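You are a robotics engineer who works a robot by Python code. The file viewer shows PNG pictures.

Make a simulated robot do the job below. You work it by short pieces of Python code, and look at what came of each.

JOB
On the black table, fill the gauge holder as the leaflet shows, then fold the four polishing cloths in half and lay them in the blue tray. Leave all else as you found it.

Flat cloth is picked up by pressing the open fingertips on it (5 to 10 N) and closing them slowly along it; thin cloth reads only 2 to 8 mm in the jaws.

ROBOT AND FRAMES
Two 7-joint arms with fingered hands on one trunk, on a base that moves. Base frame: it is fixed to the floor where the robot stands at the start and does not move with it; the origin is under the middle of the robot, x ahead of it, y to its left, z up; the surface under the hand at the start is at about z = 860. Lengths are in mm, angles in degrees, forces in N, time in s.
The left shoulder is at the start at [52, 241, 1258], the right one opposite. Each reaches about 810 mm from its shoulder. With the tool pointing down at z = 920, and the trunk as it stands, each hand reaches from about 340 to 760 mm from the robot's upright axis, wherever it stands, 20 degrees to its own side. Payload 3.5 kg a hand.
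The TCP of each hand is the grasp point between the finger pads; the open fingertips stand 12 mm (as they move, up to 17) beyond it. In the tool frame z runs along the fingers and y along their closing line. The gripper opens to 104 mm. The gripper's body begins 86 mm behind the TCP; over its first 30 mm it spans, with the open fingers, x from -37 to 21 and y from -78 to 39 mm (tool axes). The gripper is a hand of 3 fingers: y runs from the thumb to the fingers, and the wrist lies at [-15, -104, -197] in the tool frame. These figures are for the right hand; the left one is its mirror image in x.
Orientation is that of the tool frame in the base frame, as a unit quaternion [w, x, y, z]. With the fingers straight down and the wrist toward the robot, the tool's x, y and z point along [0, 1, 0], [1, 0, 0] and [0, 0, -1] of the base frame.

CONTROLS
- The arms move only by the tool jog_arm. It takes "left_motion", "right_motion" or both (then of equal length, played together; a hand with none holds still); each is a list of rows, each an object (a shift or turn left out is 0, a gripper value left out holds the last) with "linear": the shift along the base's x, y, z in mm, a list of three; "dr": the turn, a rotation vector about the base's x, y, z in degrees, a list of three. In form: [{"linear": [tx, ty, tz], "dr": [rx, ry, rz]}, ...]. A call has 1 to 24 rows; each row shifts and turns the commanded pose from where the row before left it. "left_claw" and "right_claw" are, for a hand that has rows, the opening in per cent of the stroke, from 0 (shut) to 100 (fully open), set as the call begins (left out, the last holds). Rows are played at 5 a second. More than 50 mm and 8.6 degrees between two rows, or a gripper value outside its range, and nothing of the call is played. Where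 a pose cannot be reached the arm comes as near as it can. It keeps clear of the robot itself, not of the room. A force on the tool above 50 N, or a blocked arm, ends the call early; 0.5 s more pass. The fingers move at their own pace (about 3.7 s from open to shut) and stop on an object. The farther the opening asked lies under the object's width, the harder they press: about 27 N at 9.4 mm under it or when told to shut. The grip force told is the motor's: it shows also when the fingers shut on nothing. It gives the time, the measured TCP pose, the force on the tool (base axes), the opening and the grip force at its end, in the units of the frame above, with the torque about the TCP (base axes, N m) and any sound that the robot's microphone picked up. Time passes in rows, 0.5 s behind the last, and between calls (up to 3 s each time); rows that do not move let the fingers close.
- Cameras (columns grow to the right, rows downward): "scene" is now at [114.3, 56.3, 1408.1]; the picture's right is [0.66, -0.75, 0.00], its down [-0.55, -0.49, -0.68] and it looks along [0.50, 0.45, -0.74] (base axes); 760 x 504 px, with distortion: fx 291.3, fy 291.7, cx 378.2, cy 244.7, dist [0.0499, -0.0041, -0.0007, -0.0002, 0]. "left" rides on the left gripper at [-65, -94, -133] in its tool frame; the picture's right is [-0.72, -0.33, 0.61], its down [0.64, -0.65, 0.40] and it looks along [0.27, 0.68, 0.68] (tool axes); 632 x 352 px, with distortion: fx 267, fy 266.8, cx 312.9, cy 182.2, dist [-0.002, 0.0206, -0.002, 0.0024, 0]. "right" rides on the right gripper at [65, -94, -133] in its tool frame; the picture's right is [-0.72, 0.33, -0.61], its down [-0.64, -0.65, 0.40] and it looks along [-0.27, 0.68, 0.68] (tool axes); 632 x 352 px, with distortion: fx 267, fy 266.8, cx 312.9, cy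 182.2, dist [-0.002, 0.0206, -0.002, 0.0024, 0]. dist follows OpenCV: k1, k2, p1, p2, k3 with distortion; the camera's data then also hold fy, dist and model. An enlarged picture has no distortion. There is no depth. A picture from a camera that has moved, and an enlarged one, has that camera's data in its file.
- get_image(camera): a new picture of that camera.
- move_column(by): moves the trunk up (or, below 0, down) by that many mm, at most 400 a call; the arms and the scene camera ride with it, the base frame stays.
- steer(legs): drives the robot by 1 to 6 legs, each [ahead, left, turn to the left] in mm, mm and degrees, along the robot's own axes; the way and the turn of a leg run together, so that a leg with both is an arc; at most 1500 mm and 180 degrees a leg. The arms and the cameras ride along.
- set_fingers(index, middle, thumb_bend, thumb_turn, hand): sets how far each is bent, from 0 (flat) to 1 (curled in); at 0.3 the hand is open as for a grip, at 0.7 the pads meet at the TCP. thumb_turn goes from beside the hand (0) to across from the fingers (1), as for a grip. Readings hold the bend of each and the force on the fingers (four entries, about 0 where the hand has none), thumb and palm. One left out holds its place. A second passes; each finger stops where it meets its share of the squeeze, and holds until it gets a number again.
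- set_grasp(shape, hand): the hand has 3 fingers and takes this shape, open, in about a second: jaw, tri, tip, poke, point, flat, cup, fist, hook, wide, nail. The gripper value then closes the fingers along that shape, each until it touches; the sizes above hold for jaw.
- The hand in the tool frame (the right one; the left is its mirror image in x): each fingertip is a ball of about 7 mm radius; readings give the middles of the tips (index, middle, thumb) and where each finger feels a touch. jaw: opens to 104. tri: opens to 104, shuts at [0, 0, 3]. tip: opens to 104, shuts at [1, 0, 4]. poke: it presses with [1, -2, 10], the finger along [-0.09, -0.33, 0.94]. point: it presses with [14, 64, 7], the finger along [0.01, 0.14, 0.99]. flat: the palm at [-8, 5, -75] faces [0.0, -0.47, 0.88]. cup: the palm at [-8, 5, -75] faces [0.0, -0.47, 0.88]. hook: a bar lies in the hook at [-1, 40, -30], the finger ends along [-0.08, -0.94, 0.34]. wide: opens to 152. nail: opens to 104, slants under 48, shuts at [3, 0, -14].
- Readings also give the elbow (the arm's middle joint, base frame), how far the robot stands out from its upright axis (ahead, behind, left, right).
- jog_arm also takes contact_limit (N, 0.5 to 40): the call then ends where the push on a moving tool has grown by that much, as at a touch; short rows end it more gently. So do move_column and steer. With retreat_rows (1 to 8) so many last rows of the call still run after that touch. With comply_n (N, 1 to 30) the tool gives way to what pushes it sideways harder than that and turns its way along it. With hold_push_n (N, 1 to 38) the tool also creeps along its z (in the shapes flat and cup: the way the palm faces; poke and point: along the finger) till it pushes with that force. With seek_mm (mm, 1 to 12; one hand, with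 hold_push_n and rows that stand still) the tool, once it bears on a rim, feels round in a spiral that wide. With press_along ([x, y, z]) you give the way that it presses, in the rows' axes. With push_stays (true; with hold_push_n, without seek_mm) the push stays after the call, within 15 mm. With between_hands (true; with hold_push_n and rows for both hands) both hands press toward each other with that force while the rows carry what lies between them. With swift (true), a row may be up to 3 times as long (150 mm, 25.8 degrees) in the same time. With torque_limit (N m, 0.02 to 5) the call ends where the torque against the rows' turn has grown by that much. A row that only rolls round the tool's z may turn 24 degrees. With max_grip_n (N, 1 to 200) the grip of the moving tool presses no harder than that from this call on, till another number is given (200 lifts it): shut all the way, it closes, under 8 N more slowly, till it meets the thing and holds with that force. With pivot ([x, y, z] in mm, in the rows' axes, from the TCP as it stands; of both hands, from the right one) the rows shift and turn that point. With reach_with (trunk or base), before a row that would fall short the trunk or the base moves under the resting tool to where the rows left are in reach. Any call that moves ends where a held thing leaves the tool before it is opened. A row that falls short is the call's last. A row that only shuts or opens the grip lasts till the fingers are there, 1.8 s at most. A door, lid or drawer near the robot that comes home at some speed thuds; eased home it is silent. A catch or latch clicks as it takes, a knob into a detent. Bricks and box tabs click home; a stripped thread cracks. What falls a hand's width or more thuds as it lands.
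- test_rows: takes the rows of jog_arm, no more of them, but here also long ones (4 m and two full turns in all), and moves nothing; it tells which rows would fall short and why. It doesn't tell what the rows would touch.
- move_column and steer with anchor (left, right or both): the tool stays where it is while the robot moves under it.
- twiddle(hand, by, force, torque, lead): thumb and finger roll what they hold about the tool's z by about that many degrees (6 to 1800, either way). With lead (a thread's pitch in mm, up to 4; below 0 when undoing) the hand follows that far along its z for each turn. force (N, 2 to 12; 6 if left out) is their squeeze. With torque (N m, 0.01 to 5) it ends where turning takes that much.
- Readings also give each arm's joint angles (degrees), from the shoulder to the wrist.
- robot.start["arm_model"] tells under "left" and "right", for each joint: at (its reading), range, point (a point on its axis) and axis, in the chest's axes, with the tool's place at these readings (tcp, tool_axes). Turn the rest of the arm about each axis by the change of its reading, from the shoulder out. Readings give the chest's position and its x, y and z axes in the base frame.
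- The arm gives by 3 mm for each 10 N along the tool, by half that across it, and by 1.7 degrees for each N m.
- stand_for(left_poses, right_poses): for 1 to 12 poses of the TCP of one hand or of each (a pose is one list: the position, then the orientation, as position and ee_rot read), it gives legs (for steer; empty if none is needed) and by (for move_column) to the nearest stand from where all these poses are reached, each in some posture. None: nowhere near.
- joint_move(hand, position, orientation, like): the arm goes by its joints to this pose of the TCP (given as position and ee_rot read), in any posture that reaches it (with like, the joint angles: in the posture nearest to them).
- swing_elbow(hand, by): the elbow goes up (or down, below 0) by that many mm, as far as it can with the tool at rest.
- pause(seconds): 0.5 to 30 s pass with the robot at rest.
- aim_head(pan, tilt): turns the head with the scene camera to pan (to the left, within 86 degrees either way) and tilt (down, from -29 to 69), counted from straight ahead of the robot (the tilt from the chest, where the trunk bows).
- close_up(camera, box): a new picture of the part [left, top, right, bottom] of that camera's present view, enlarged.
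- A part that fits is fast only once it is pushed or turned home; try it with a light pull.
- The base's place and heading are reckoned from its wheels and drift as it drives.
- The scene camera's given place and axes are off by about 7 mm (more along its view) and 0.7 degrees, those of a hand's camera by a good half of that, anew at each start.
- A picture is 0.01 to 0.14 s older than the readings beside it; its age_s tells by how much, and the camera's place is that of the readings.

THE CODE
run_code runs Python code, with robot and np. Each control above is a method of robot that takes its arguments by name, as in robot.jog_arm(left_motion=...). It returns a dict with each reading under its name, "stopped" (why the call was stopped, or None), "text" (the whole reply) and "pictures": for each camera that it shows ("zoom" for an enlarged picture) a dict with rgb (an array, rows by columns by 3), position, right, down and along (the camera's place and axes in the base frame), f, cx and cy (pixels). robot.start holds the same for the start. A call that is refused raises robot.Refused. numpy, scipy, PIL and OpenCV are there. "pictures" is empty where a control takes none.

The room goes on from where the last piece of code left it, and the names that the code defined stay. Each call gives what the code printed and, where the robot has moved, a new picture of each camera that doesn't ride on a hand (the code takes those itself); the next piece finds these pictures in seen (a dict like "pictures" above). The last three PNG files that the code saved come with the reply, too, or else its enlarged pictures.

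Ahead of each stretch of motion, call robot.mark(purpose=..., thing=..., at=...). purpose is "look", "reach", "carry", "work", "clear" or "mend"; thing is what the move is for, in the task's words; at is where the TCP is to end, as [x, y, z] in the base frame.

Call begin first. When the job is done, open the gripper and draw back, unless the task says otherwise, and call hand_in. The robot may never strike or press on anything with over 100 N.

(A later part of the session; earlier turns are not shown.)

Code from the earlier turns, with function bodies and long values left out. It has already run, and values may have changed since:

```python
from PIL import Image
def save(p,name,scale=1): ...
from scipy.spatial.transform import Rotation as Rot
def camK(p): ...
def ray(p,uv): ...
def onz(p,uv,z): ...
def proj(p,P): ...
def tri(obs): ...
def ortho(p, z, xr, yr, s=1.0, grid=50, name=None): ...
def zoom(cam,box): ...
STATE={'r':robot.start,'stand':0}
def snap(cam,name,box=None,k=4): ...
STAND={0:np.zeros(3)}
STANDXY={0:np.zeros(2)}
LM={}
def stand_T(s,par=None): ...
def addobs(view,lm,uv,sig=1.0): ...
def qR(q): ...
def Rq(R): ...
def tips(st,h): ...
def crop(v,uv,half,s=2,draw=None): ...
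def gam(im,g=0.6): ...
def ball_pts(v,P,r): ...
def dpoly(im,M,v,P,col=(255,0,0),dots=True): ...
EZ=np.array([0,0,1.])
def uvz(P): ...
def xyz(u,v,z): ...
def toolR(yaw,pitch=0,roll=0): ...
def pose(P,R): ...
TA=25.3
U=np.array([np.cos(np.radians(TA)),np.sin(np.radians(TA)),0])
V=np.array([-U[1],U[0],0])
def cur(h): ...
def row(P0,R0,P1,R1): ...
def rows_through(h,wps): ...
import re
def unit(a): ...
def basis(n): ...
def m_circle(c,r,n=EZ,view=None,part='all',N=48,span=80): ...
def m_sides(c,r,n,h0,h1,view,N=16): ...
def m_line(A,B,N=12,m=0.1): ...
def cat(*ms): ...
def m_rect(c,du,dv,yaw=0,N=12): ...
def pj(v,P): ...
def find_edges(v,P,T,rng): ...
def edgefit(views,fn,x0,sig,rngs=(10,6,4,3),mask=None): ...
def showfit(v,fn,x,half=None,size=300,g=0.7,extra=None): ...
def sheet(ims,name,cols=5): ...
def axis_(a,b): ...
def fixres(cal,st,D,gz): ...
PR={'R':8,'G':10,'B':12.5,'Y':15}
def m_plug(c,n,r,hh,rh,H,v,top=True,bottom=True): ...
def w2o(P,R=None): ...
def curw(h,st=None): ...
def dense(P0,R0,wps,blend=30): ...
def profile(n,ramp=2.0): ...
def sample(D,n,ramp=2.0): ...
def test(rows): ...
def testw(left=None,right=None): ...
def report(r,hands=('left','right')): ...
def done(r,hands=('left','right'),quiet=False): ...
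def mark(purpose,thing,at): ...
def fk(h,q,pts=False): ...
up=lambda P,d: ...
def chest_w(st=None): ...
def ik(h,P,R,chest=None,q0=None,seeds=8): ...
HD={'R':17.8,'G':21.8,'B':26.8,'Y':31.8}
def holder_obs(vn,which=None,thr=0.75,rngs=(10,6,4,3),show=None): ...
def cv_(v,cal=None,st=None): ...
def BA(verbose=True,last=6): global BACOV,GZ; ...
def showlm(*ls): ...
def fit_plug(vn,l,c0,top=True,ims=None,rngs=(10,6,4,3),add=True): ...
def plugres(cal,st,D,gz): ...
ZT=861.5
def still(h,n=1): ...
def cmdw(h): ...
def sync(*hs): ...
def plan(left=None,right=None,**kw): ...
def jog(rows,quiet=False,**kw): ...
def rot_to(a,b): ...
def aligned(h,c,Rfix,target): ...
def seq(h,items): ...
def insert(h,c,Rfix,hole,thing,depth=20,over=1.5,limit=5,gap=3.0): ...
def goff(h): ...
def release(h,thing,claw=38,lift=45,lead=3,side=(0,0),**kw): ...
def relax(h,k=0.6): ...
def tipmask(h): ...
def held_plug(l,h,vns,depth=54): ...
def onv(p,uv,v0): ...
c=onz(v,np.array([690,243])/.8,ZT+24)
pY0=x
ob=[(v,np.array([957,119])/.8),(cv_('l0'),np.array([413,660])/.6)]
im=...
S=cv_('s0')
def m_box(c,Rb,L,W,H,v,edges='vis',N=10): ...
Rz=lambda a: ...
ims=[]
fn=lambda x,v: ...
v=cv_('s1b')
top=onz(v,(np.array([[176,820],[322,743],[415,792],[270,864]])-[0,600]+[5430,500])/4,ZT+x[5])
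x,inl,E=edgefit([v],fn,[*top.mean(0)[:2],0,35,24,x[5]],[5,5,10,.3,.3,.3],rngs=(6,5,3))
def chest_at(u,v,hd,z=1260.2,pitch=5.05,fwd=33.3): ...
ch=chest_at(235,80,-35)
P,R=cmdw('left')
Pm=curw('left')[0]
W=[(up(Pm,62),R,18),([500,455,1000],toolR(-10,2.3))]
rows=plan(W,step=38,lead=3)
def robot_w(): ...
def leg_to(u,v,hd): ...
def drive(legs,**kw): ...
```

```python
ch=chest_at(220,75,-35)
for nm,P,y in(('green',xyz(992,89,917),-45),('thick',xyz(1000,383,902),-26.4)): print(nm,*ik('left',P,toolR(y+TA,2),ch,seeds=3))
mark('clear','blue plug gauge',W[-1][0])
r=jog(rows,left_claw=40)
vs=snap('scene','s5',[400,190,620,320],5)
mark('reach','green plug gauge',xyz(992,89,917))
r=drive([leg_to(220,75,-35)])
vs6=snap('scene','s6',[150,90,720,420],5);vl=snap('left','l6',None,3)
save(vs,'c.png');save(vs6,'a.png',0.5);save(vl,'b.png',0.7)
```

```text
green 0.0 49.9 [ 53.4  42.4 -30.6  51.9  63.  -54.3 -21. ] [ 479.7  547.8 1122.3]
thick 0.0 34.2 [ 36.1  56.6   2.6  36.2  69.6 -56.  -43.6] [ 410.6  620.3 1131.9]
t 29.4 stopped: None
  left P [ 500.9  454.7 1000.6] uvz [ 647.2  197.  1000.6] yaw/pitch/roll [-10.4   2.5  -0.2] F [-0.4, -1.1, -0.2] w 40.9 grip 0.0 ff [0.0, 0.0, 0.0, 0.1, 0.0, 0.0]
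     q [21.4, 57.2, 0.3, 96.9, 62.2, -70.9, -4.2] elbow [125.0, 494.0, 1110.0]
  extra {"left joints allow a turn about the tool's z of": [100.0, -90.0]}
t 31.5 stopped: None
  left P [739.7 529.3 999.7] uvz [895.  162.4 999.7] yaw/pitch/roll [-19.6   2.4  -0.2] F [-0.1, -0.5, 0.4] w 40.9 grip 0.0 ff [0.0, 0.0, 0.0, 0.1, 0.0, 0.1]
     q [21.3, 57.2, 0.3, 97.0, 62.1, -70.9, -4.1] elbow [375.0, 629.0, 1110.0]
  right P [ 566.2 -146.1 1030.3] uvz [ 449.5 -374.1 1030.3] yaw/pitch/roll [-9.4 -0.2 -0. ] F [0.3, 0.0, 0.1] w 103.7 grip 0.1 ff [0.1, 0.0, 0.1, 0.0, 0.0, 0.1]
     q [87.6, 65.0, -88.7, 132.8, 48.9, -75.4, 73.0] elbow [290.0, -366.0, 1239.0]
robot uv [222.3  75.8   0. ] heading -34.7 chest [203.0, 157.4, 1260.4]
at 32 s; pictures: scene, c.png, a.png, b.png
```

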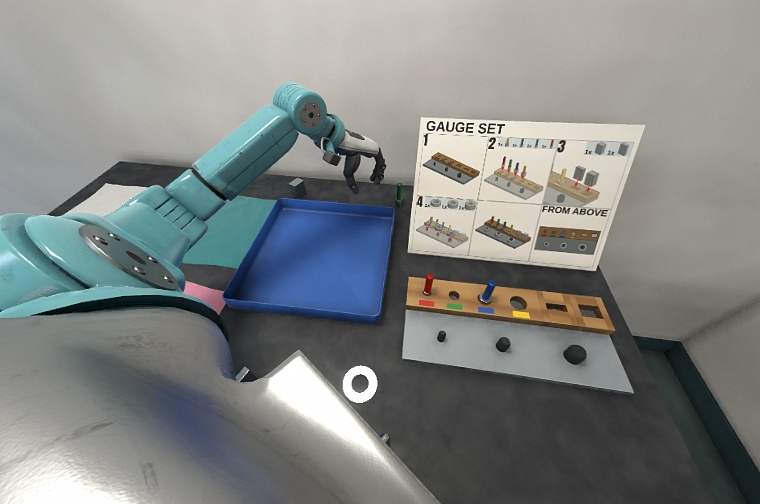

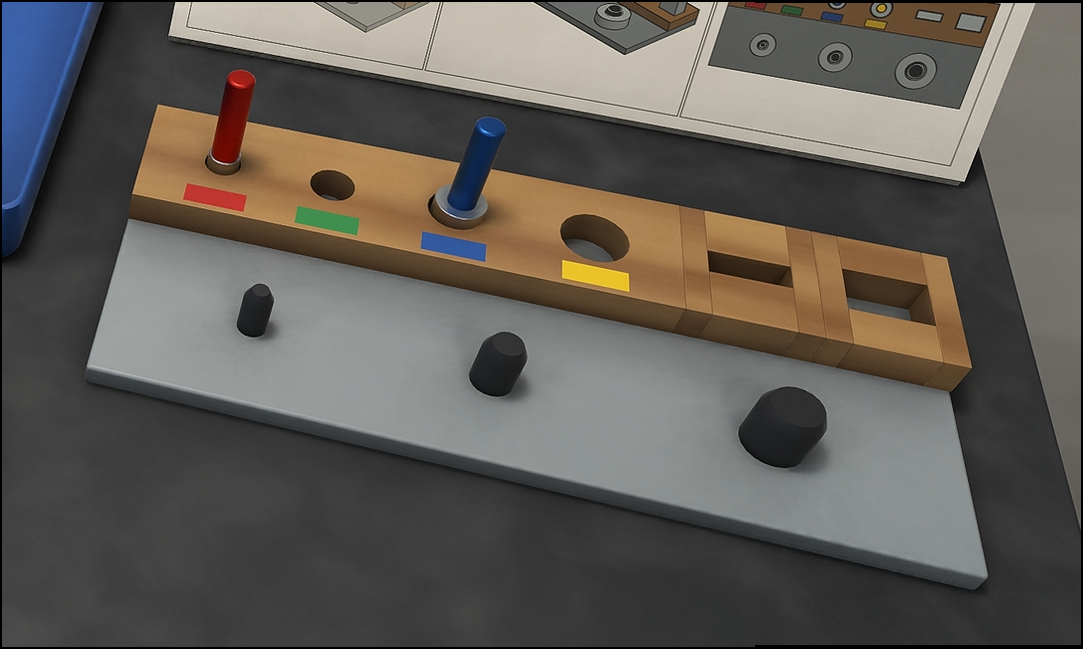

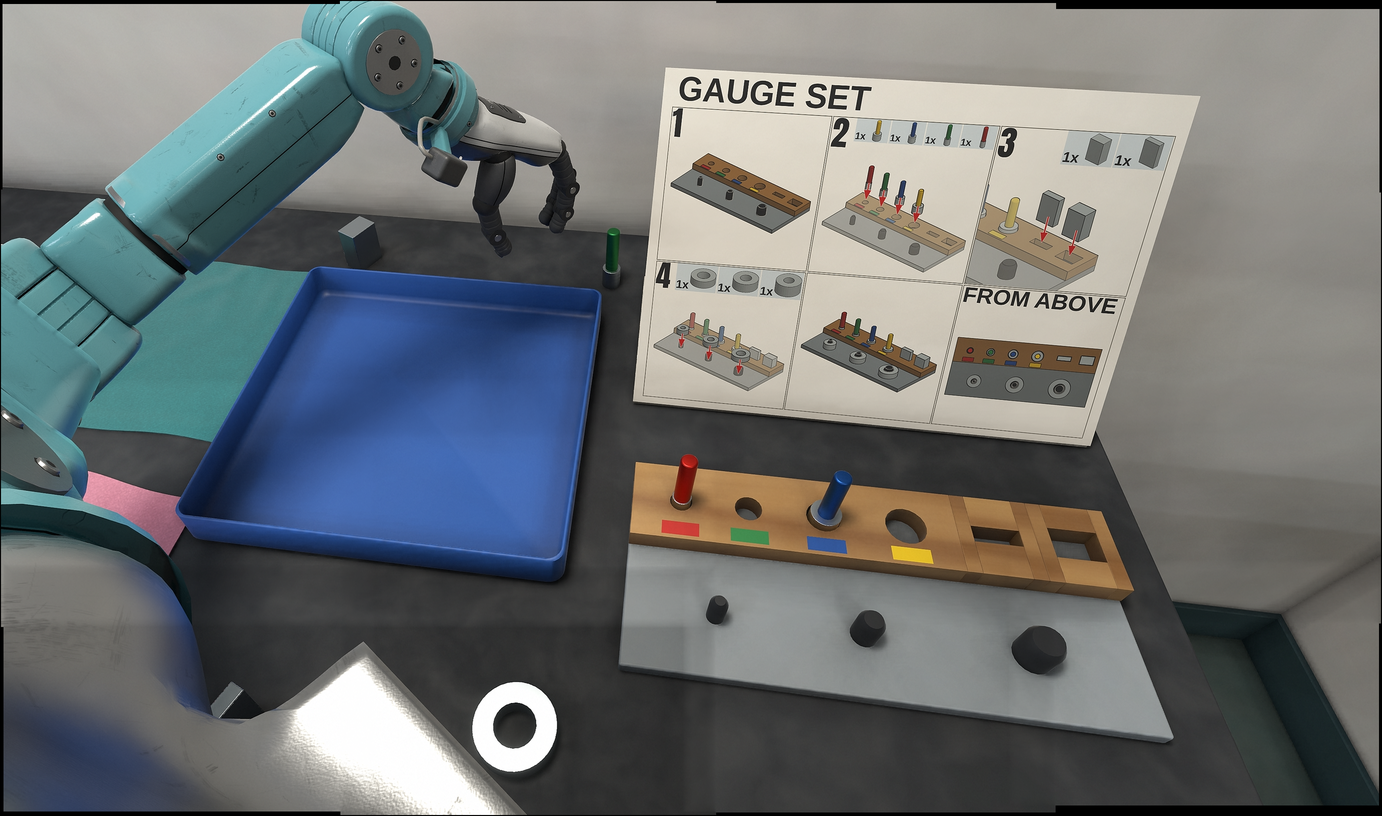

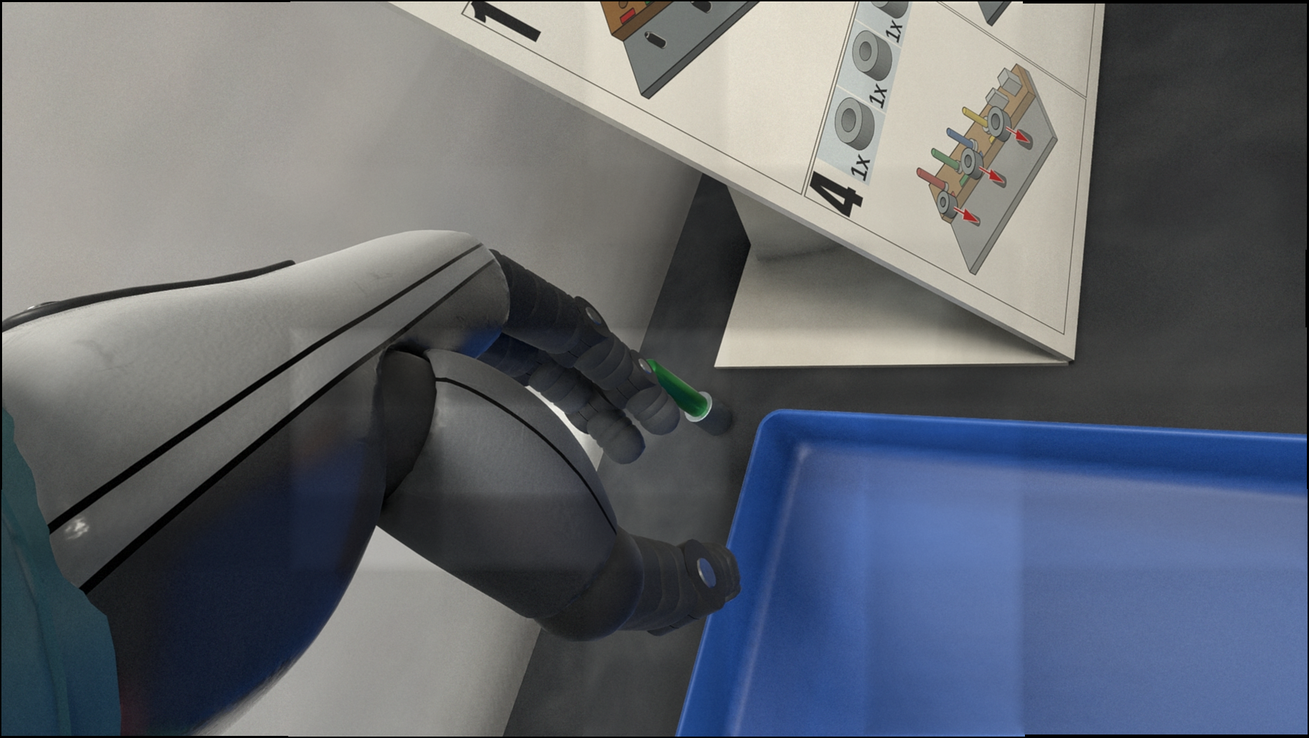

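```python
for l,q in dict(lR=(680.5,528),lG=(749.5,536.5),lB=(827,545),lY=(912,555),hG=(748,508),hY=(906,526),fTL=(666,68),fBL=(634,401),fBR=(1090,443),ringL=(514.5,726)).items(): addobs('s6',l,np.array(q)/.5,2)
BA(False)
print(holder_obs('s6',['hG','hY','lR','lG','lB','lY','sThin','sThick']));print(holder_obs('s5',['hG','hY','lR','lG','lB','lY','sThin','sThick']))
RD={'L':(29.1,14.9)}
def fit_ring(vn,l,c0=None,ims=None,rngs=(10,6,4,3),add=True,free=False,mask=None):
    v=cv_(vn);c0=LM['ring'+l] if c0 is None else c0;z=c0[2]
    fn=lambda x,v:cat(m_circle(np.r_[x[:2],z],x[2]),m_circle(np.r_[x[:2],z],x[3]))
    x,inl,E=edgefit([v],fn,[*c0[:2],*RD[l]],[5,5]+([2,2] if free else [.1,.1]),rngs=rngs,mask=mask);print(vn,'ring'+l,x.round(2).tolist(),round(inl,2))
    if ims is not None: ims.append(showfit(v,fn,x))
    if add: addobs(vn,'ring'+l,pj(v,np.r_[x[:2],z]),0.6)
    return np.r_[x[:2],z]
ims=[];fit_ring('s6','L',ims=ims)
fit_plug('s6','G',np.r_[LM['pG'][:2],ZT],ims=ims);fit_plug('l6','G',np.r_[LM['pG'][:2],ZT],top=False,ims=ims)
BA(last=3);showlm('pG','hG','hY','ringL','fTL','fBL')
# pegs
PEG={}
for l,q in(('S',(718,603)),('M',(870,620)),('L',(1046,641))):
    c=onz(cv_('s6'),np.array(q)/.5,900);r0={'S':7,'M':10,'L':14}[l]
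    def fn(x,v):
        b=np.r_[x[:2],x[2]];return cat(m_circle(b,x[3],EZ,v,'near',span=80),m_sides(b,x[3],EZ,2,x[4]-8,v,8),m_circle(up(b,x[4]),x[5],EZ,v,'far',span=40))
    x,inl,E=edgefit([cv_('s5'),cv_('s6')],fn,[*c[:2],873,r0,28,r0-3],[5,5,2,3,5,3],rngs=(14,10,6,4,3));print(l,x.round(2).tolist(),inl,uvz(x[:3]));PEG[l]=x
    ims+= [showfit(cv_(n),fn,x) for n in('s5','s6')]
sheet(ims,'a.png',5)
```

```text
{'hG': ([0.3, 0.2], 1.0), 'hY': ([0.4, 0.3], 1.0), 'lR': ([0.3, 0.1], 1.0), 'lG': ([0.4, 0.2], 1.0), 'lB': ([0.5, 0.2], 1.0), 'lY': ([0.5, 0.2], 1.0), 'sThin': ([0.5, 0.3], 1.0), 'sThick': ([0.6, 0.4], 1.0)}
{'hG': ([-0.1, 0.0], 1.0), 'hY': ([-0.0, 0.0], 1.0), 'lR': ([0.0, 0.1], 1.0), 'lG': ([0.1, 0.1], 1.0), 'lB': ([0.2, 0.1], 1.0), 'lY': ([0.1, 0.1], 1.0), 'sThin': ([0.1, 0.0], 1.0), 'sThick': ([0.1, 0.0], 1.0)}
s6 ringL [404.14, 319.67, 28.96, 14.82] 1.0
G s6 [858.33, 504.71, 861.94] 0.82
G l6 [864.46, 505.03, 854.4] 0.69
scene [-6.04, 0.14, 2.33, -0.52, -0.61, -0.11] +- [1.06, 0.89, 0.82, 0.07, 0.08, 0.06]
left [-0.79, 1.72, 1.56, -0.12, -0.21, -0.03] +- [0.47, 0.47, 0.85, 0.08, 0.08, 0.06]
right [1.0, -2.43, 6.99, -0.34, 0.27, 0.35] +- [0.61, 0.57, 0.93, 0.08, 0.08, 0.08]
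stand 1 [-3.04, -0.2, -0.09] +- [0.58, 0.78, 0.06]
{'head': 885.9, 'wood': 891.2}
s5 8 rms px 0.05 max 0.08 lY vp [0.03, 0.01, 0.0, -0.0, 0.0, 0.0]
s6 14 rms px 0.62 max 1.38 fBL vp [-0.09, -0.02, -0.12, 0.0, -0.01, -0.0]
l6 1 rms px 0.33 max 0.33 pG vp [-0.09, -0.12, 0.01, 0.01, -0.01, -0.0]
pG [857.7 504.3 885.9] [990.9  89.4 885.9] +- [1.1 0.8 0.9]
hG [642.3 251.3 891.1] [688.  -47.3 891.1] +- [0.8 0.4 0.8]
hY [694.7 137.9 891.1] [ 687.  -172.3  891.1] +- [0.9 0.5 0.8]
ringL [403.7 319.8 878.8] [501.6 116.6 878.8] +- [0.7 0.4 0.9]
fTL [ 848.4  459.4 1126.2] [ 963.3   52.8 1126.2] +- [2.7 1.2 1.3]
fBL [712.5 395.3 868.3] [813.1  52.9 868.3] +- [2.5 1.  2.4]
S [552.07, 237.1, 872.86, 6.91, 25.64, 4.21] 1.0 [600.4 -21.6 872.9]
M [598.29, 137.23, 872.87, 9.88, 25.97, 6.96] 1.0 [ 599.6 -131.6  872.9]
L [648.82, 28.22, 872.72, 13.8, 26.01, 11.06] 1.0 [ 598.6 -251.8  872.7]
at 32 s; pictures: a.png
```

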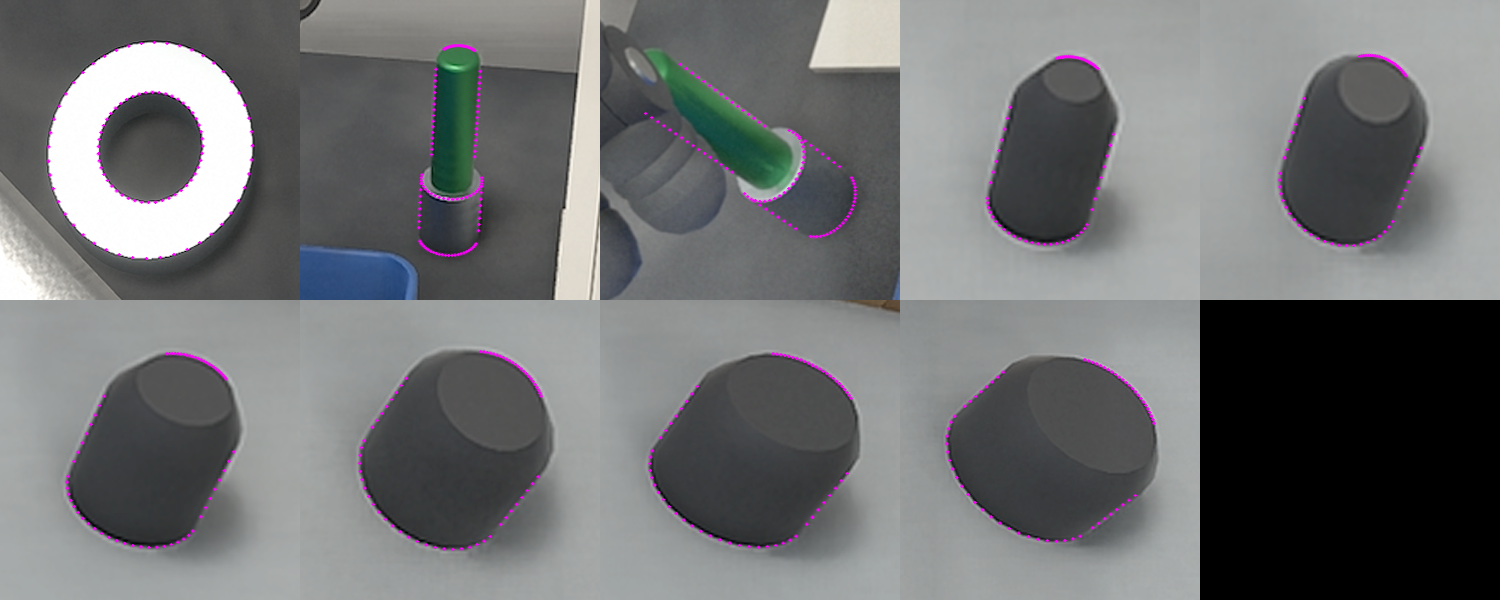

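```python
def goff(h): return np.array([2.0 if h=='left' else -2.0,0.0,0])
Rg=toolR(TA-45,2.3);G=np.r_[LM['pG'][:2],917]-Rg@goff('left')
rows=plan([(up(G,52)+V*5,Rg,25),(G,Rg)],step=30);print(len(rows['left_motion']),test(rows))
for y in(-40,-50):
    R2=toolR(TA+y,2.3)
    print(testw([(up(G,50),Rg),(G,Rg),(up(G,55),Rg),(xyz(900,160,1000),Rg),(xyz(760,110,1015),R2),(xyz(695,-47,1010),R2),(xyz(688,-47,928),R2)]))
mark('reach','green plug gauge',G)
r=jog(rows,left_claw=38);print(G)
vl=snap('left','l7',[250,160,460,300],3);vs=snap('scene','s7',[330,140,440,230],5)
ims=[];x=fit_plug('l7','G',np.r_[LM['pG'][:2],ZT],ims=ims);BA(False);showlm('pG');sheet(ims,'c.png')
P,R=curw('left');print('plug in tool',R.T@(np.r_[LM['pG'][:2],913]-P))
save(vl,'a.png');save(vs,'b.png')
```

```text
8 every row is in reach
every row is in reach
every row is in reach
t 33.6 stopped: None
  left P [857.4 502.1 917.2] uvz [989.7  87.5 917.2] yaw/pitch/roll [-19.9   2.4  -0.2] F [-0.1, -0.5, 0.7] w 40.3 grip 0.0 ff [0.0, 0.0, 0.1, 0.0, 0.0, 0.0]
     q [49.8, 37.4, -17.0, 53.2, 53.8, -59.1, -24.1] elbow [480.0, 534.0, 1104.0]
  extra {"left joints allow a turn about the tool's z of": [20.0, -100.0]}
[857.  502.5 917. ]
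G l7 [857.51, 503.67, 862.11] 0.79
pG [857.6 504.1 885.9] [990.8  89.3 885.9] +- [1.  0.7 0.9]
plug in tool [ 1.9 -0.5  4.2]
at 34 s; pictures: scene, c.png, a.png, b.png
```

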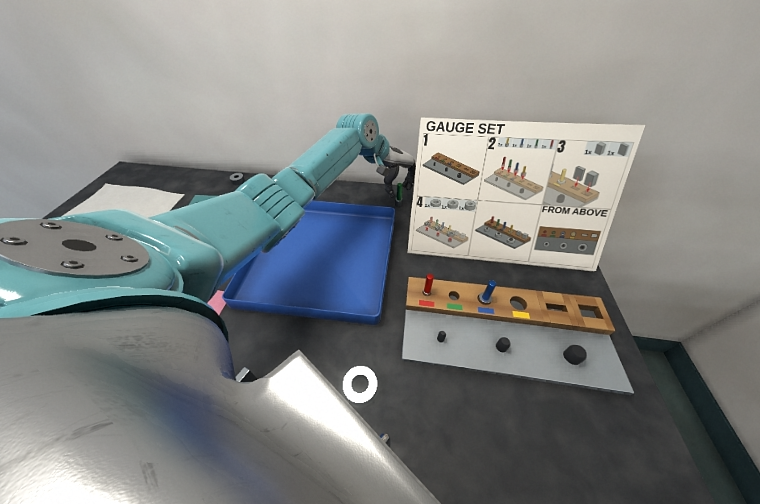

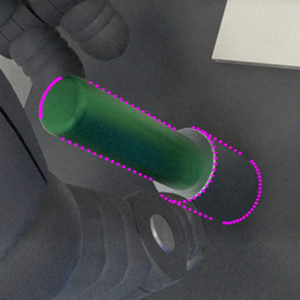

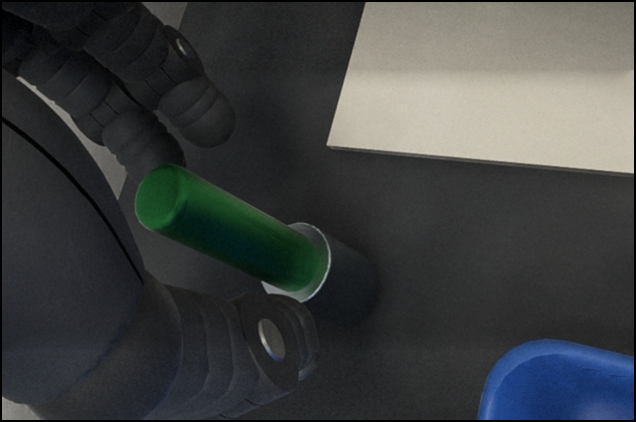

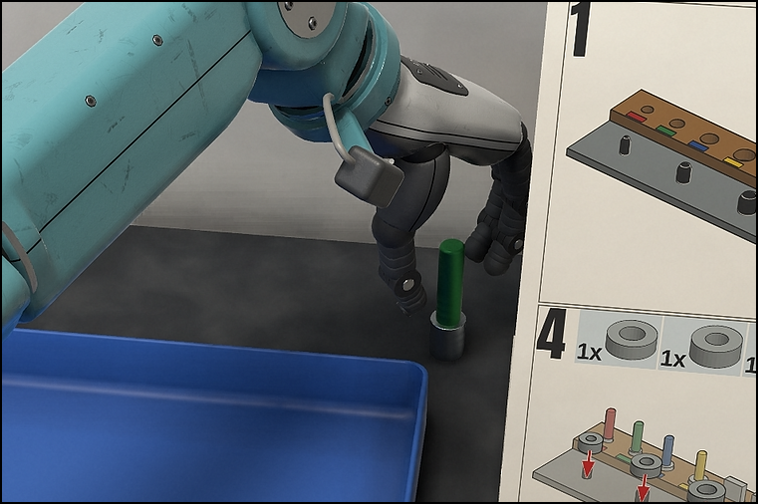

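```python
def grip(h,force=14,minw=3):
    r=jog(still(h,1),**{h+'_claw':0},max_grip_n=force)
    assert r[h+'_gripper_force']>3 and r[h+'_width']>minw,'nothing held'
    return r
r=grip('left')
R2=toolR(TA-40,2.3);H=np.r_[LM['hG'][:2],891.1+54+7]-R2@[1.8,-1.2,0]
P,R=cmdw('left')
rows=plan([(up(P,50)+V*4,R,25),(xyz(955,150,990),R,40),(xyz(790,135,1012),R2,60),(up(H,66),R2,22),(H,R2)],step=38);print(len(rows['left_motion']),test(rows))
mark('carry','green plug gauge',H-[0,0,25])
r=jog(rows);print(H)
vl=snap('left','l8',[230,60,560,330],4);vs=snap('scene','s8',[400,230,620,350],5)
print(holder_obs('l8',['hY','lR','lG','lB','lY','sThin','sThick']));print(holder_obs('s8',['hY','lR','lG','lB','lY','sThin','sThick']))
BA(last=2)
c,n=held_plug('G','left',['l8','s8'],depth=54)
save(vl,'b.png',0.7)
```

```text
t 35.9 stopped: None
  left P [857.  502.5 917.2] uvz [989.6  88.1 917.2] yaw/pitch/roll [-19.9   2.4  -0.2] F [-0.2, -0.5, 0.3] w 6.5 grip 9.7 ff [5.2, 2.9, 0.0, 0.0, 7.1, 0.0]
     q [49.7, 37.5, -17.0, 53.3, 53.8, -59.1, -24.1] elbow [480.0, 535.0, 1104.0]
  extra {'left_mean force': [-0.02, -0.31, 0.55], 'left_touch': [[-1.8, 4.4, 4.2], [8.3, 7.5, 3.0], [1.6, -5.5, 1.8]], 'right_mean force': [-0.01, 0.35, -0.3], "left joints allow a turn about the tool's z of": [20.0, -100.0]}
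17 every row is in reach
t 39.8 stopped: None
  left P [643.2 249.2 952. ] uvz [688.  -49.6 952. ] yaw/pitch/roll [-15.    2.4  -0.1] F [-0.7, -0.5, -0.3] w 5.8 grip 14.0 ff [7.7, 7.2, 0.0, 0.0, 10.8, 0.0]
     q [29.5, 32.2, -36.6, 125.6, 17.6, -90.8, 42.1] elbow [415.0, 514.0, 1028.0]
  extra {'left_touch': [[-1.8, 4.6, 4.6], [8.2, 7.1, 2.9], [2.1, -5.2, 2.6]], "left joints allow a turn about the tool's z of": [230.0, -40.0]}
[642.9 249.2 952.1]
{'hY': ([-0.4, 0.2], 1.0), 'lG': ([-0.3, 0.0], 1.0), 'lB': ([-0.2, 0.0], 1.0), 'lY': ([-0.3, 0.1], 1.0)}
{'hY': ([-0.2, -0.0], 1.0), 'lR': ([-0.2, -0.1], 1.0), 'lG': ([-0.2, -0.1], 1.0), 'lB': ([-0.1, -0.1], 1.0), 'lY': ([-0.2, -0.1], 1.0), 'sThin': ([-0.1, -0.0], 1.0), 'sThick': ([-0.2, -0.0], 1.0)}
scene [-6.19, 0.06, 2.32, -0.52, -0.59, -0.09] +- [0.92, 0.81, 0.79, 0.06, 0.07, 0.06]
left [-0.82, 1.73, 1.54, -0.1, -0.2, -0.03] +- [0.45, 0.45, 0.8, 0.07, 0.07, 0.06]
right [0.99, -2.45, 6.93, -0.36, 0.27, 0.36] +- [0.6, 0.56, 0.86, 0.08, 0.08, 0.07]
stand 1 [-2.92, -0.17, -0.08] +- [0.37, 0.52, 0.04]
{'head': 885.9, 'wood': 891.2}
l8 4 rms px 0.13 max 0.22 hY vp [-0.09, -0.1, -0.02, 0.01, -0.0, -0.0]
s8 7 rms px 0.05 max 0.08 sThin vp [-0.01, -0.04, -0.0, 0.0, 0.0, 0.0]
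x [4.08, 1.43, 56.5, -0.07, -3.18] inl 0.59 bottom [645.14, 252.77, 895.56] tilt u,v [0.72, -0.39] to hole [-2.89, -1.58, -4.46]
at 40 s; pictures: scene, a.png, b.png
```

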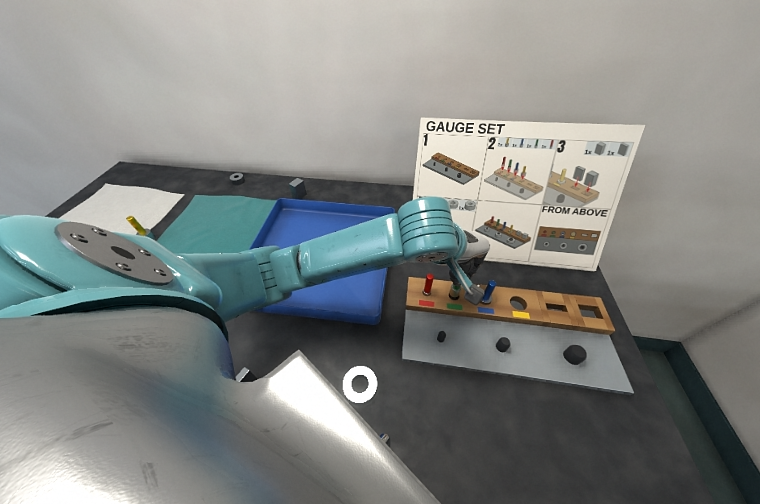

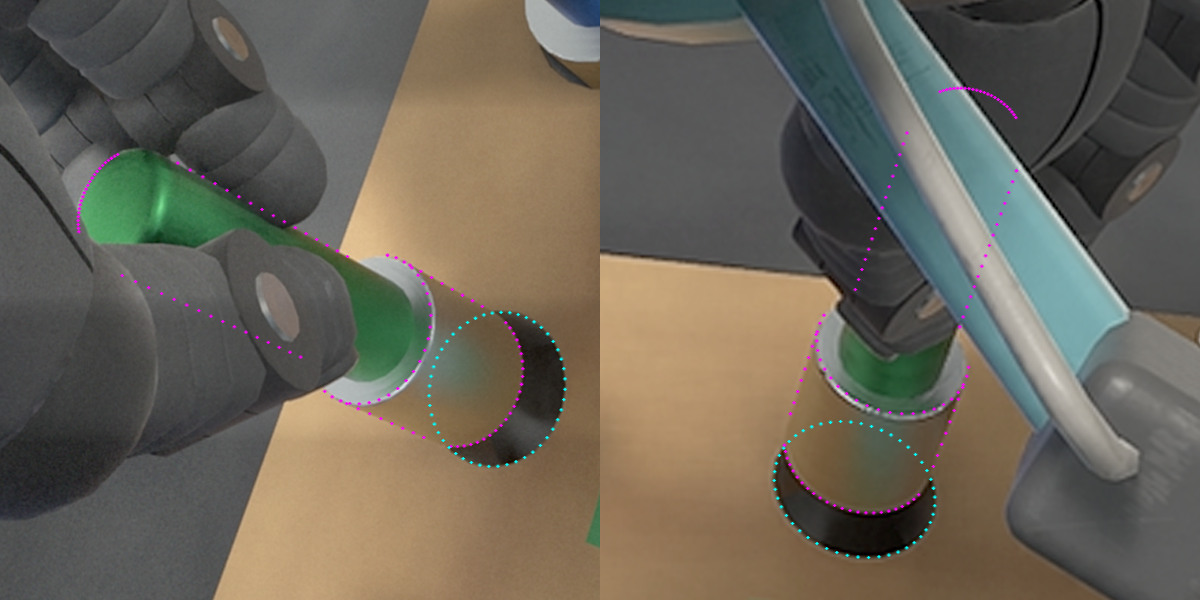

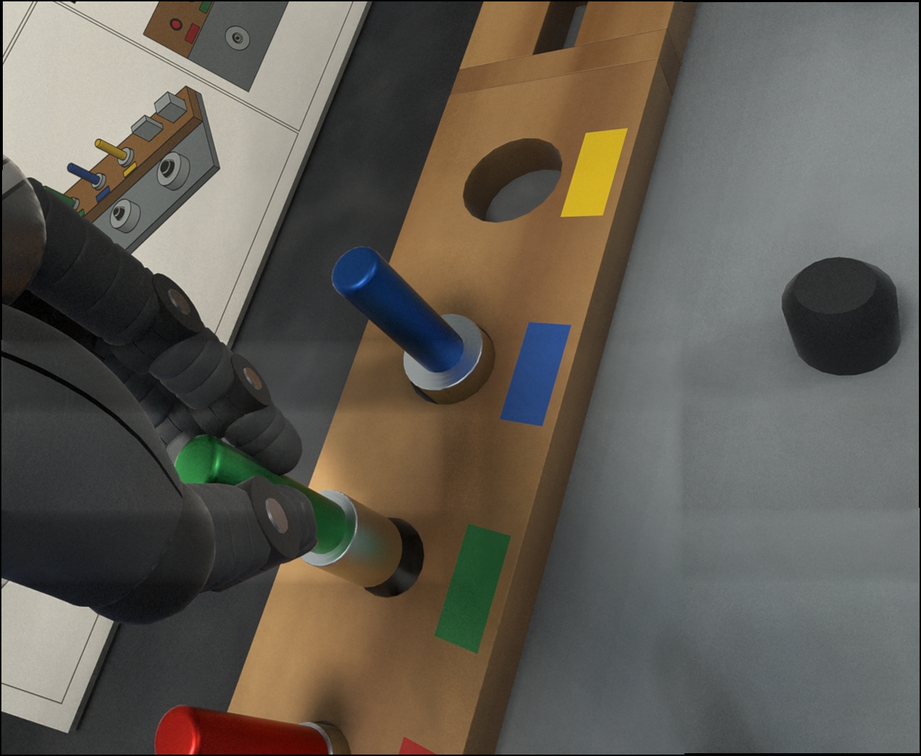

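```python
def held_plug(l,h,vns,depth=54.3,sd=0.4):
    P,R=curw(h);vs_=[cv_(n) for n in vns];mk=tipmask(h)
    def geo(x):
        g=P+R@np.array([x[0],x[1],4.]);n=-R@unit([np.tan(np.radians(x[3])),np.tan(np.radians(x[4])),1]);return g-n*(x[2]-4),n
    fn=lambda x,v:m_plug(*geo(x),PR[l],23.6,7,74,v)
    best=None
    for a in(-2,0,2):
        for b in(-6,-4,-2,0,2):
            x,inl,E=edgefit(vs_,fn,[*goff(h)[:2],depth,a,b],[1,1,sd/10,3,3],rngs=(8,5,3,3),mask=mk)
            if best is None or inl>best[1]: best=(x,inl)
    x,inl=best;c,n=geo(x)
    print('x',x.round(2).tolist(),'inl',round(inl,2),'bottom',c.round(2).tolist(),'tilt u,v',np.degrees([n@U,n@V]).round(2).tolist(),'to hole',(LM['h'+l]-c).round(2).tolist())
    sheet([showfit(v,fn,x,size=600,extra=m_circle(LM['h'+l],HD[l]/2)[0]) for v in vs_],'a.png')
    return c,n
print(held_plug('G','left',['l8'],depth=53))
c,n=held_plug('G','left',['l8'],depth=54.3)
print(STATE['r']['left_fingertips'])
```

```text
x [4.48, 2.03, 57.14, -0.29, -3.51] inl 0.76 bottom [645.47, 252.88, 894.95] tilt u,v [1.11, -0.44] to hole [-3.22, -1.69, -3.85]
(array([645.5, 252.9, 895. ]), array([0., 0., 1.]))
x [2.6, -0.26, 54.3, 0.91, -2.39] inl 0.65 bottom [644.05, 252.42, 897.69] tilt u,v [-0.53, -0.63] to hole [-1.8, -1.23, -6.59]
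[[-6.3, 8.8, 4.1], [11.3, 9.8, 3.0], [1.0, -10.2, 3.4]]
at 40 s; pictures: a.png
```

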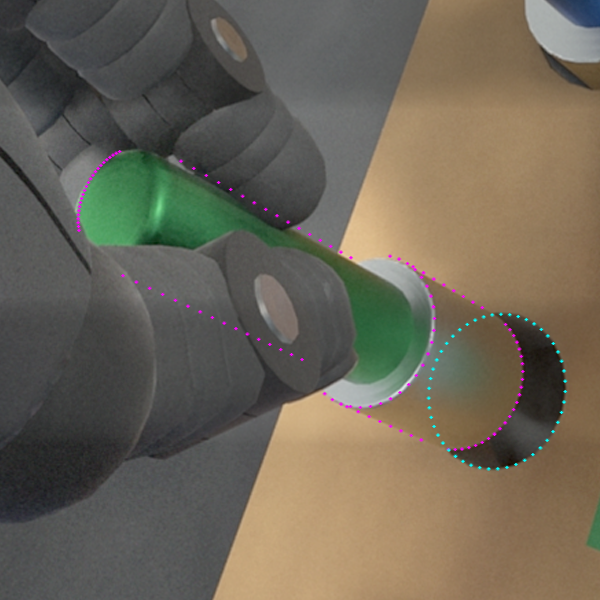

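```python
r=insert('left',c+[0.15,0.05,-0.3],rot_to(unit(n+EZ),EZ),LM['hG'],'green plug gauge',depth=18,over=2)
a=zoom('left',[250,160,460,300])
```

```text
expected end z 927.7344970976104
t 42.7 stopped: stopped in row 10 (left hand): the force on the tool changed by as much as was asked; the commanded pose now lies on the row's line, as far along as the tool got
  left P [641.8 248.3 928.9] uvz [686.3 -49.8 928.9] yaw/pitch/roll [-15.    2.4  -0.1] F [-1.2, -0.5, 1.5] w 5.9 grip 14.4 ff [8.1, 7.3, 0.0, 0.0, 11.5, 0.0]
     q [26.8, 32.3, -37.7, 123.7, 15.1, -86.9, 42.4] elbow [404.0, 516.0, 1021.0]
  extra {'left_touch': [[-2.2, 4.5, 3.7], [7.9, 6.7, 2.9], [2.4, -4.7, 2.9]], "left joints allow a turn about the tool's z of": [230.0, -60.0], 'stopped in row 10 (left hand)': "the force on the tool changed by as much as was asked; the commanded pose now lies on the row's line, as far along as the tool got"}
   sync left [-0.6 -0.  -3. ]
at 43 s; pictures: scene, 331_zoom.png
```

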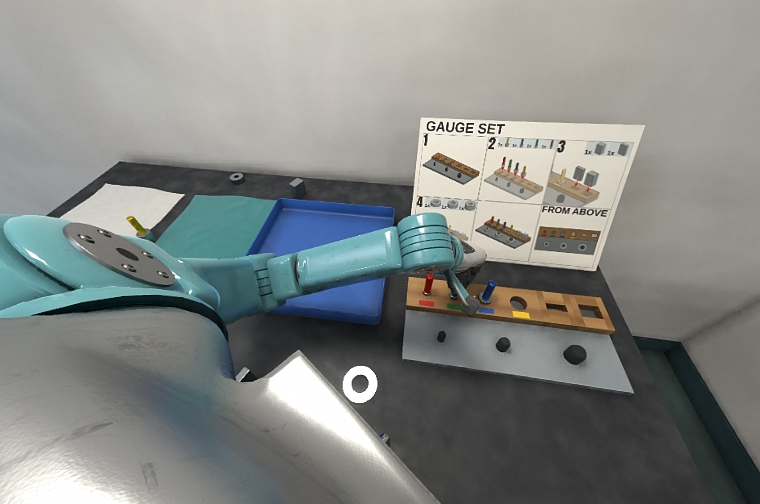

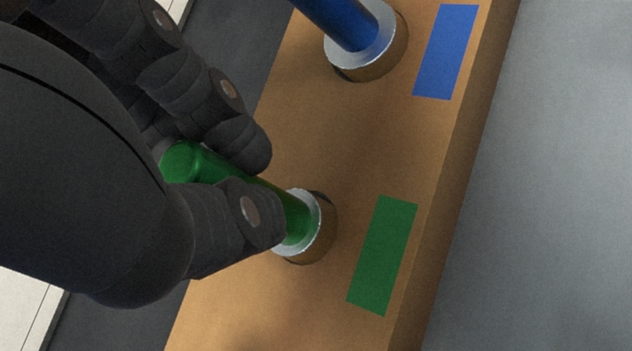

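```python
ZT=861.6
vs=snap('scene','s8b',[100,200,170,250],6)
ims=[];x=fit_plug('s1b','Y',np.r_[pY0[:2],ZT],ims=ims,rngs=(6,4,3));x=fit_plug('s8b','Y',x,ims=ims,rngs=(6,4,3),add=False);sheet(ims,'c.png');BA(False);showlm('pY')
Ry=toolR(TA+35,2.3);G=np.r_[LM['pY'][:2],917]-Ry@[2.3,0,0]
P,R=cmdw('left');P1=up(curw('left')[0],48)
W=[(xyz(720,60,1000),toolR(TA-30,2.3),40),(xyz(790,380,1000),toolR(TA+0,2.3),120),(up(G,65),Ry,30),(G,Ry)]
print(testw([(P1,R)]+W))
r=release('left','green plug gauge',claw=36,lift=48)
rows=plan(W,step=46);print(len(rows['left_motion']),test(rows))
mark('reach','yellow plug gauge',G)
r=jog(rows,left_claw=42);print(G)
vl=snap('left','l9',[250,160,460,300],3)
ims=[];x=fit_plug('l9','Y',np.r_[LM['pY'][:2],ZT],ims=ims,rngs=(20,12,8,4,3));BA(False);showlm('pY');sheet(ims,'b.png')
P,R=curw('left');print('plug in tool',R.T@(np.r_[LM['pY'][:2],913]-P))
save(vl,'a.png')
```

```text
Y s1b [408.04, 966.32, 862.21] 0.78
Y s8b [407.92, 961.7, 864.98] 0.82
pY [408.2 966.9 885.9] [782.3 699.7 885.9] +- [1.4 2.6 0.8]
every row is in reach
t 45.5 stopped: None
  left P [641.  247.9 976.9] uvz [685.4 -49.8 976.9] yaw/pitch/roll [-15.    2.4  -0.1] F [0.3, -0.8, -0.2] w 37.4 grip 0.1 ff [0.1, 0.0, 0.0, 0.0, 0.0, 0.0]
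     q [32.1, 31.2, -35.3, 127.8, 19.6, -95.8, 41.8] elbow [426.0, 508.0, 1032.0]
  extra {"left joints allow a turn about the tool's z of": [230.0, -30.0]}
20 every row is in reach
t 50.0 stopped: None
  left P [409.5 965.4 917. ] uvz [782.8 697.8 917. ] yaw/pitch/roll [60.6  2.3 -0.3] F [0.2, -0.5, 0.6] w 42.8 grip 0.1 ff [0.1, 0.0, 0.0, 0.0, 0.0, 0.1]
     q [-30.7, 45.0, 71.6, 67.8, 43.2, -57.7, 7.9] elbow [195.0, 638.0, 1097.0]
  extra {"left joints allow a turn about the tool's z of": [40.0, -90.0]}
[410.2 965.7 917. ]
Y l9 [409.35, 965.85, 862.16] 0.66
pY [409.  966.2 885.8] [782.7 698.8 885.8] +- [0.8 1.  0.8]
plug in tool [0.7 0.5 4. ]
at 50 s; pictures: scene, c.png, b.png, a.png
```

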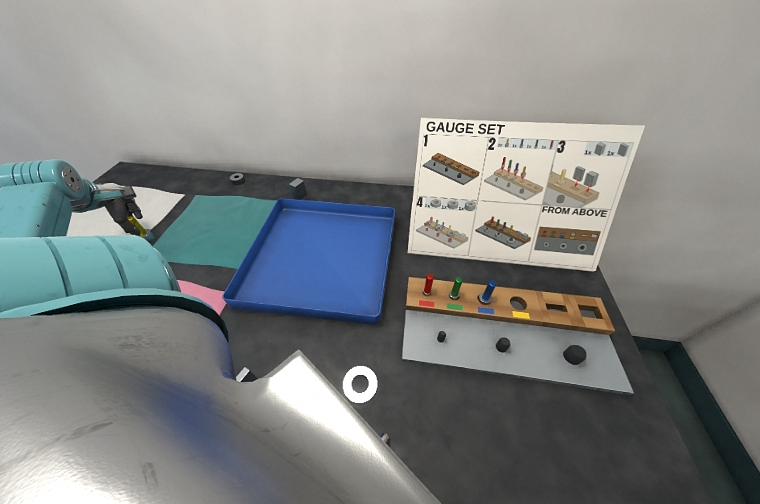

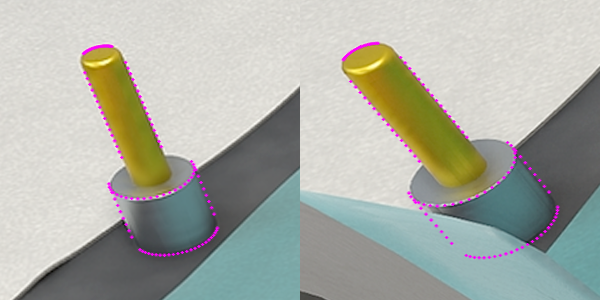

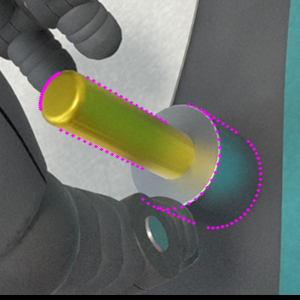

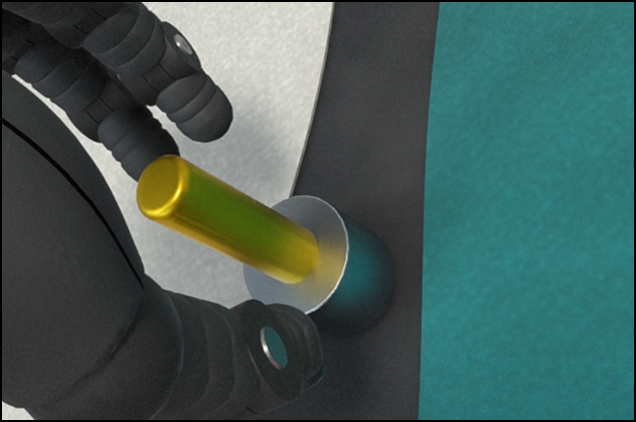

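```python
def grip_at(h,G,R1=None,force=14,n=8,minw=3):
    P,R=curw(h);Pc,Rc=cmdw(h);T=(Pc+(np.array(G)-P),Rc if R1 is None else R1@R.T@Rc)
    r=jog(seq(h,[T]*n),**{h+'_claw':0},max_grip_n=force)
    assert r[h+'_gripper_force']>3 and r[h+'_width']>minw,'nothing held'
    return r
r=grip_at('left',np.r_[409.2,966.0,917]-R@[2.3,0,4]+[0,0,-4],force=18,n=9)
R2=toolR(TA-32,2.3);H=np.r_[LM['hY'][:2],891.1+55+7]-R2@[2.2,-0.5,0]
P,R=cmdw('left')
rows=plan([(up(P,60),R,35),(xyz(790,380,1000),toolR(TA+0,2.3),120),(xyz(720,40,1016),toolR(TA-28,2.3),80),(up(H,64),R2,25),(H,R2)],step=49);print(len(rows['left_motion']))
```

```text
t 52.3 stopped: None
  left P [411.  964.7 916.5] uvz [783.9 696.5 916.5] yaw/pitch/roll [60.5  2.3 -0.3] F [-0.3, -0.1, 0.8] w 6.3 grip 12.3 ff [5.5, 6.4, 0.0, 0.1, 7.9, 0.0]
     q [-30.5, 45.0, 71.3, 67.9, 42.9, -57.6, 8.1] elbow [196.0, 638.0, 1096.0]
  extra {'left_mean force': [-0.14, -0.32, 0.52], 'left_touch': [[-1.6, 1.3, 2.3], [9.9, 8.8, 3.3], [1.3, -3.0, 2.5]], 'right_mean force': [0.72, 0.69, -0.4], "left joints allow a turn about the tool's z of": [40.0, -90.0]}
23
at 52 s; pictures: scene
```

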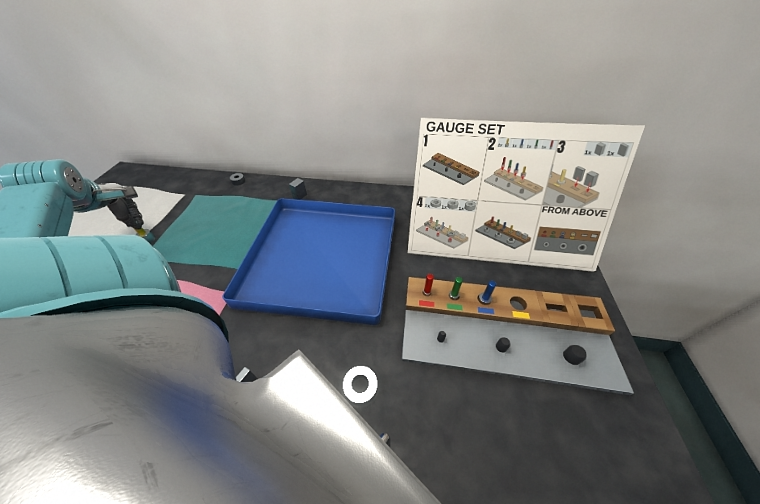

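```python
print(r['left_fingertips'],r['left_bend'])
vl=snap('left','l10',[250,160,460,300],4);save(vl,'b.png')
c,n=held_plug('Y','left',['l10'],depth=55)
```

```text
[[-5.9, 2.5, 2.2], [12.6, 13.5, 4.1], [-1.2, -7.5, 1.6]] [0.71, 0.65, 0.68, 1.0]
x [2.96, 0.07, 55.0, 2.03, -2.57] inl 0.38 bottom [407.16, 966.92, 861.51] tilt u,v [1.17, -1.25] to hole [287.71, -829.16, 29.52]
at 52 s; pictures: b.png, a.png
```

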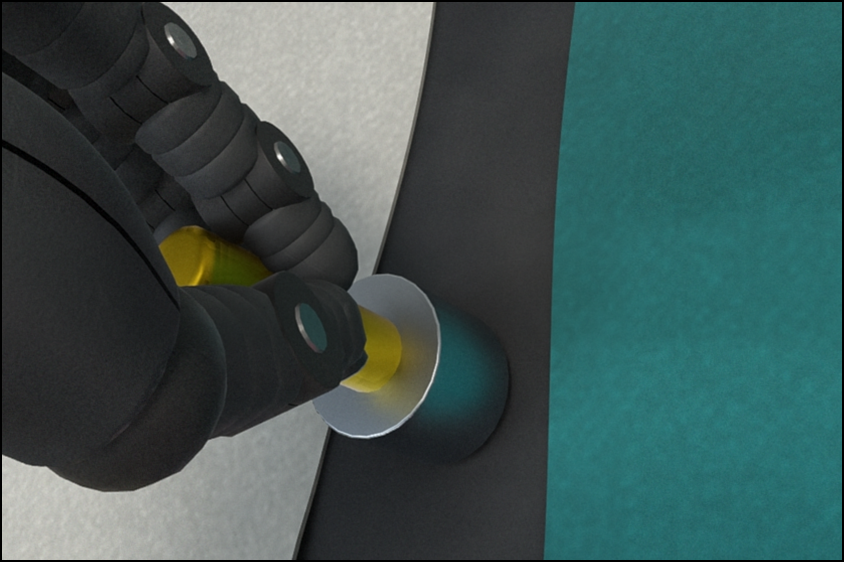

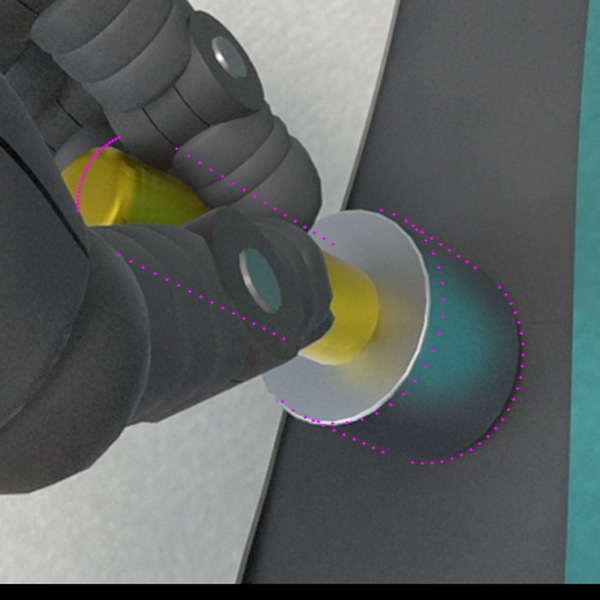

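```python
mark('mend','yellow plug gauge',curw('left')[0])
r=jog(still('left',1),left_claw=26)
vl=snap('left','l11',[250,160,460,300],4);save(vl,'b.png')
ims=[];x=fit_plug('l11','Y',np.r_[409,966,ZT],ims=ims,rngs=(25,15,8,4,3),add=False);sheet(ims,'a.png')
v=cv_('l11');xx=onz(v,pj(v,up(x,24)),ZT+24.2);print(xx)
P,R=curw('left');print('plug in tool',R.T@(np.r_[xx[:2],913]-P),r['left_fingertips'])
```

```text
t 53.6 stopped: None
  left P [410.8 964.7 916.7] uvz [783.7 696.6 916.7] yaw/pitch/roll [60.6  2.3 -0.3] F [-0.5, 0.0, 0.8] w 25.6 grip 0.1 ff [0.1, 0.1, 0.0, 0.0, 0.0, 0.1]
     q [-30.6, 45.0, 71.3, 67.9, 42.9, -57.7, 8.2] elbow [196.0, 638.0, 1096.0]
  extra {'left_mean force': [-0.29, -0.23, 0.81], 'right_mean force': [0.72, 0.68, -0.38], "left joints allow a turn about the tool's z of": [40.0, -90.0]}
Y l11 [407.2, 966.14, 862.03] 0.67
[407.2 966.3 885.8]
plug in tool [ 4.  -0.5  3.7] [[-6.1, 21.6, 4.0], [11.4, 21.3, 4.3], [0.0, -21.2, 3.3]]
at 54 s; pictures: scene, b.png, a.png
```

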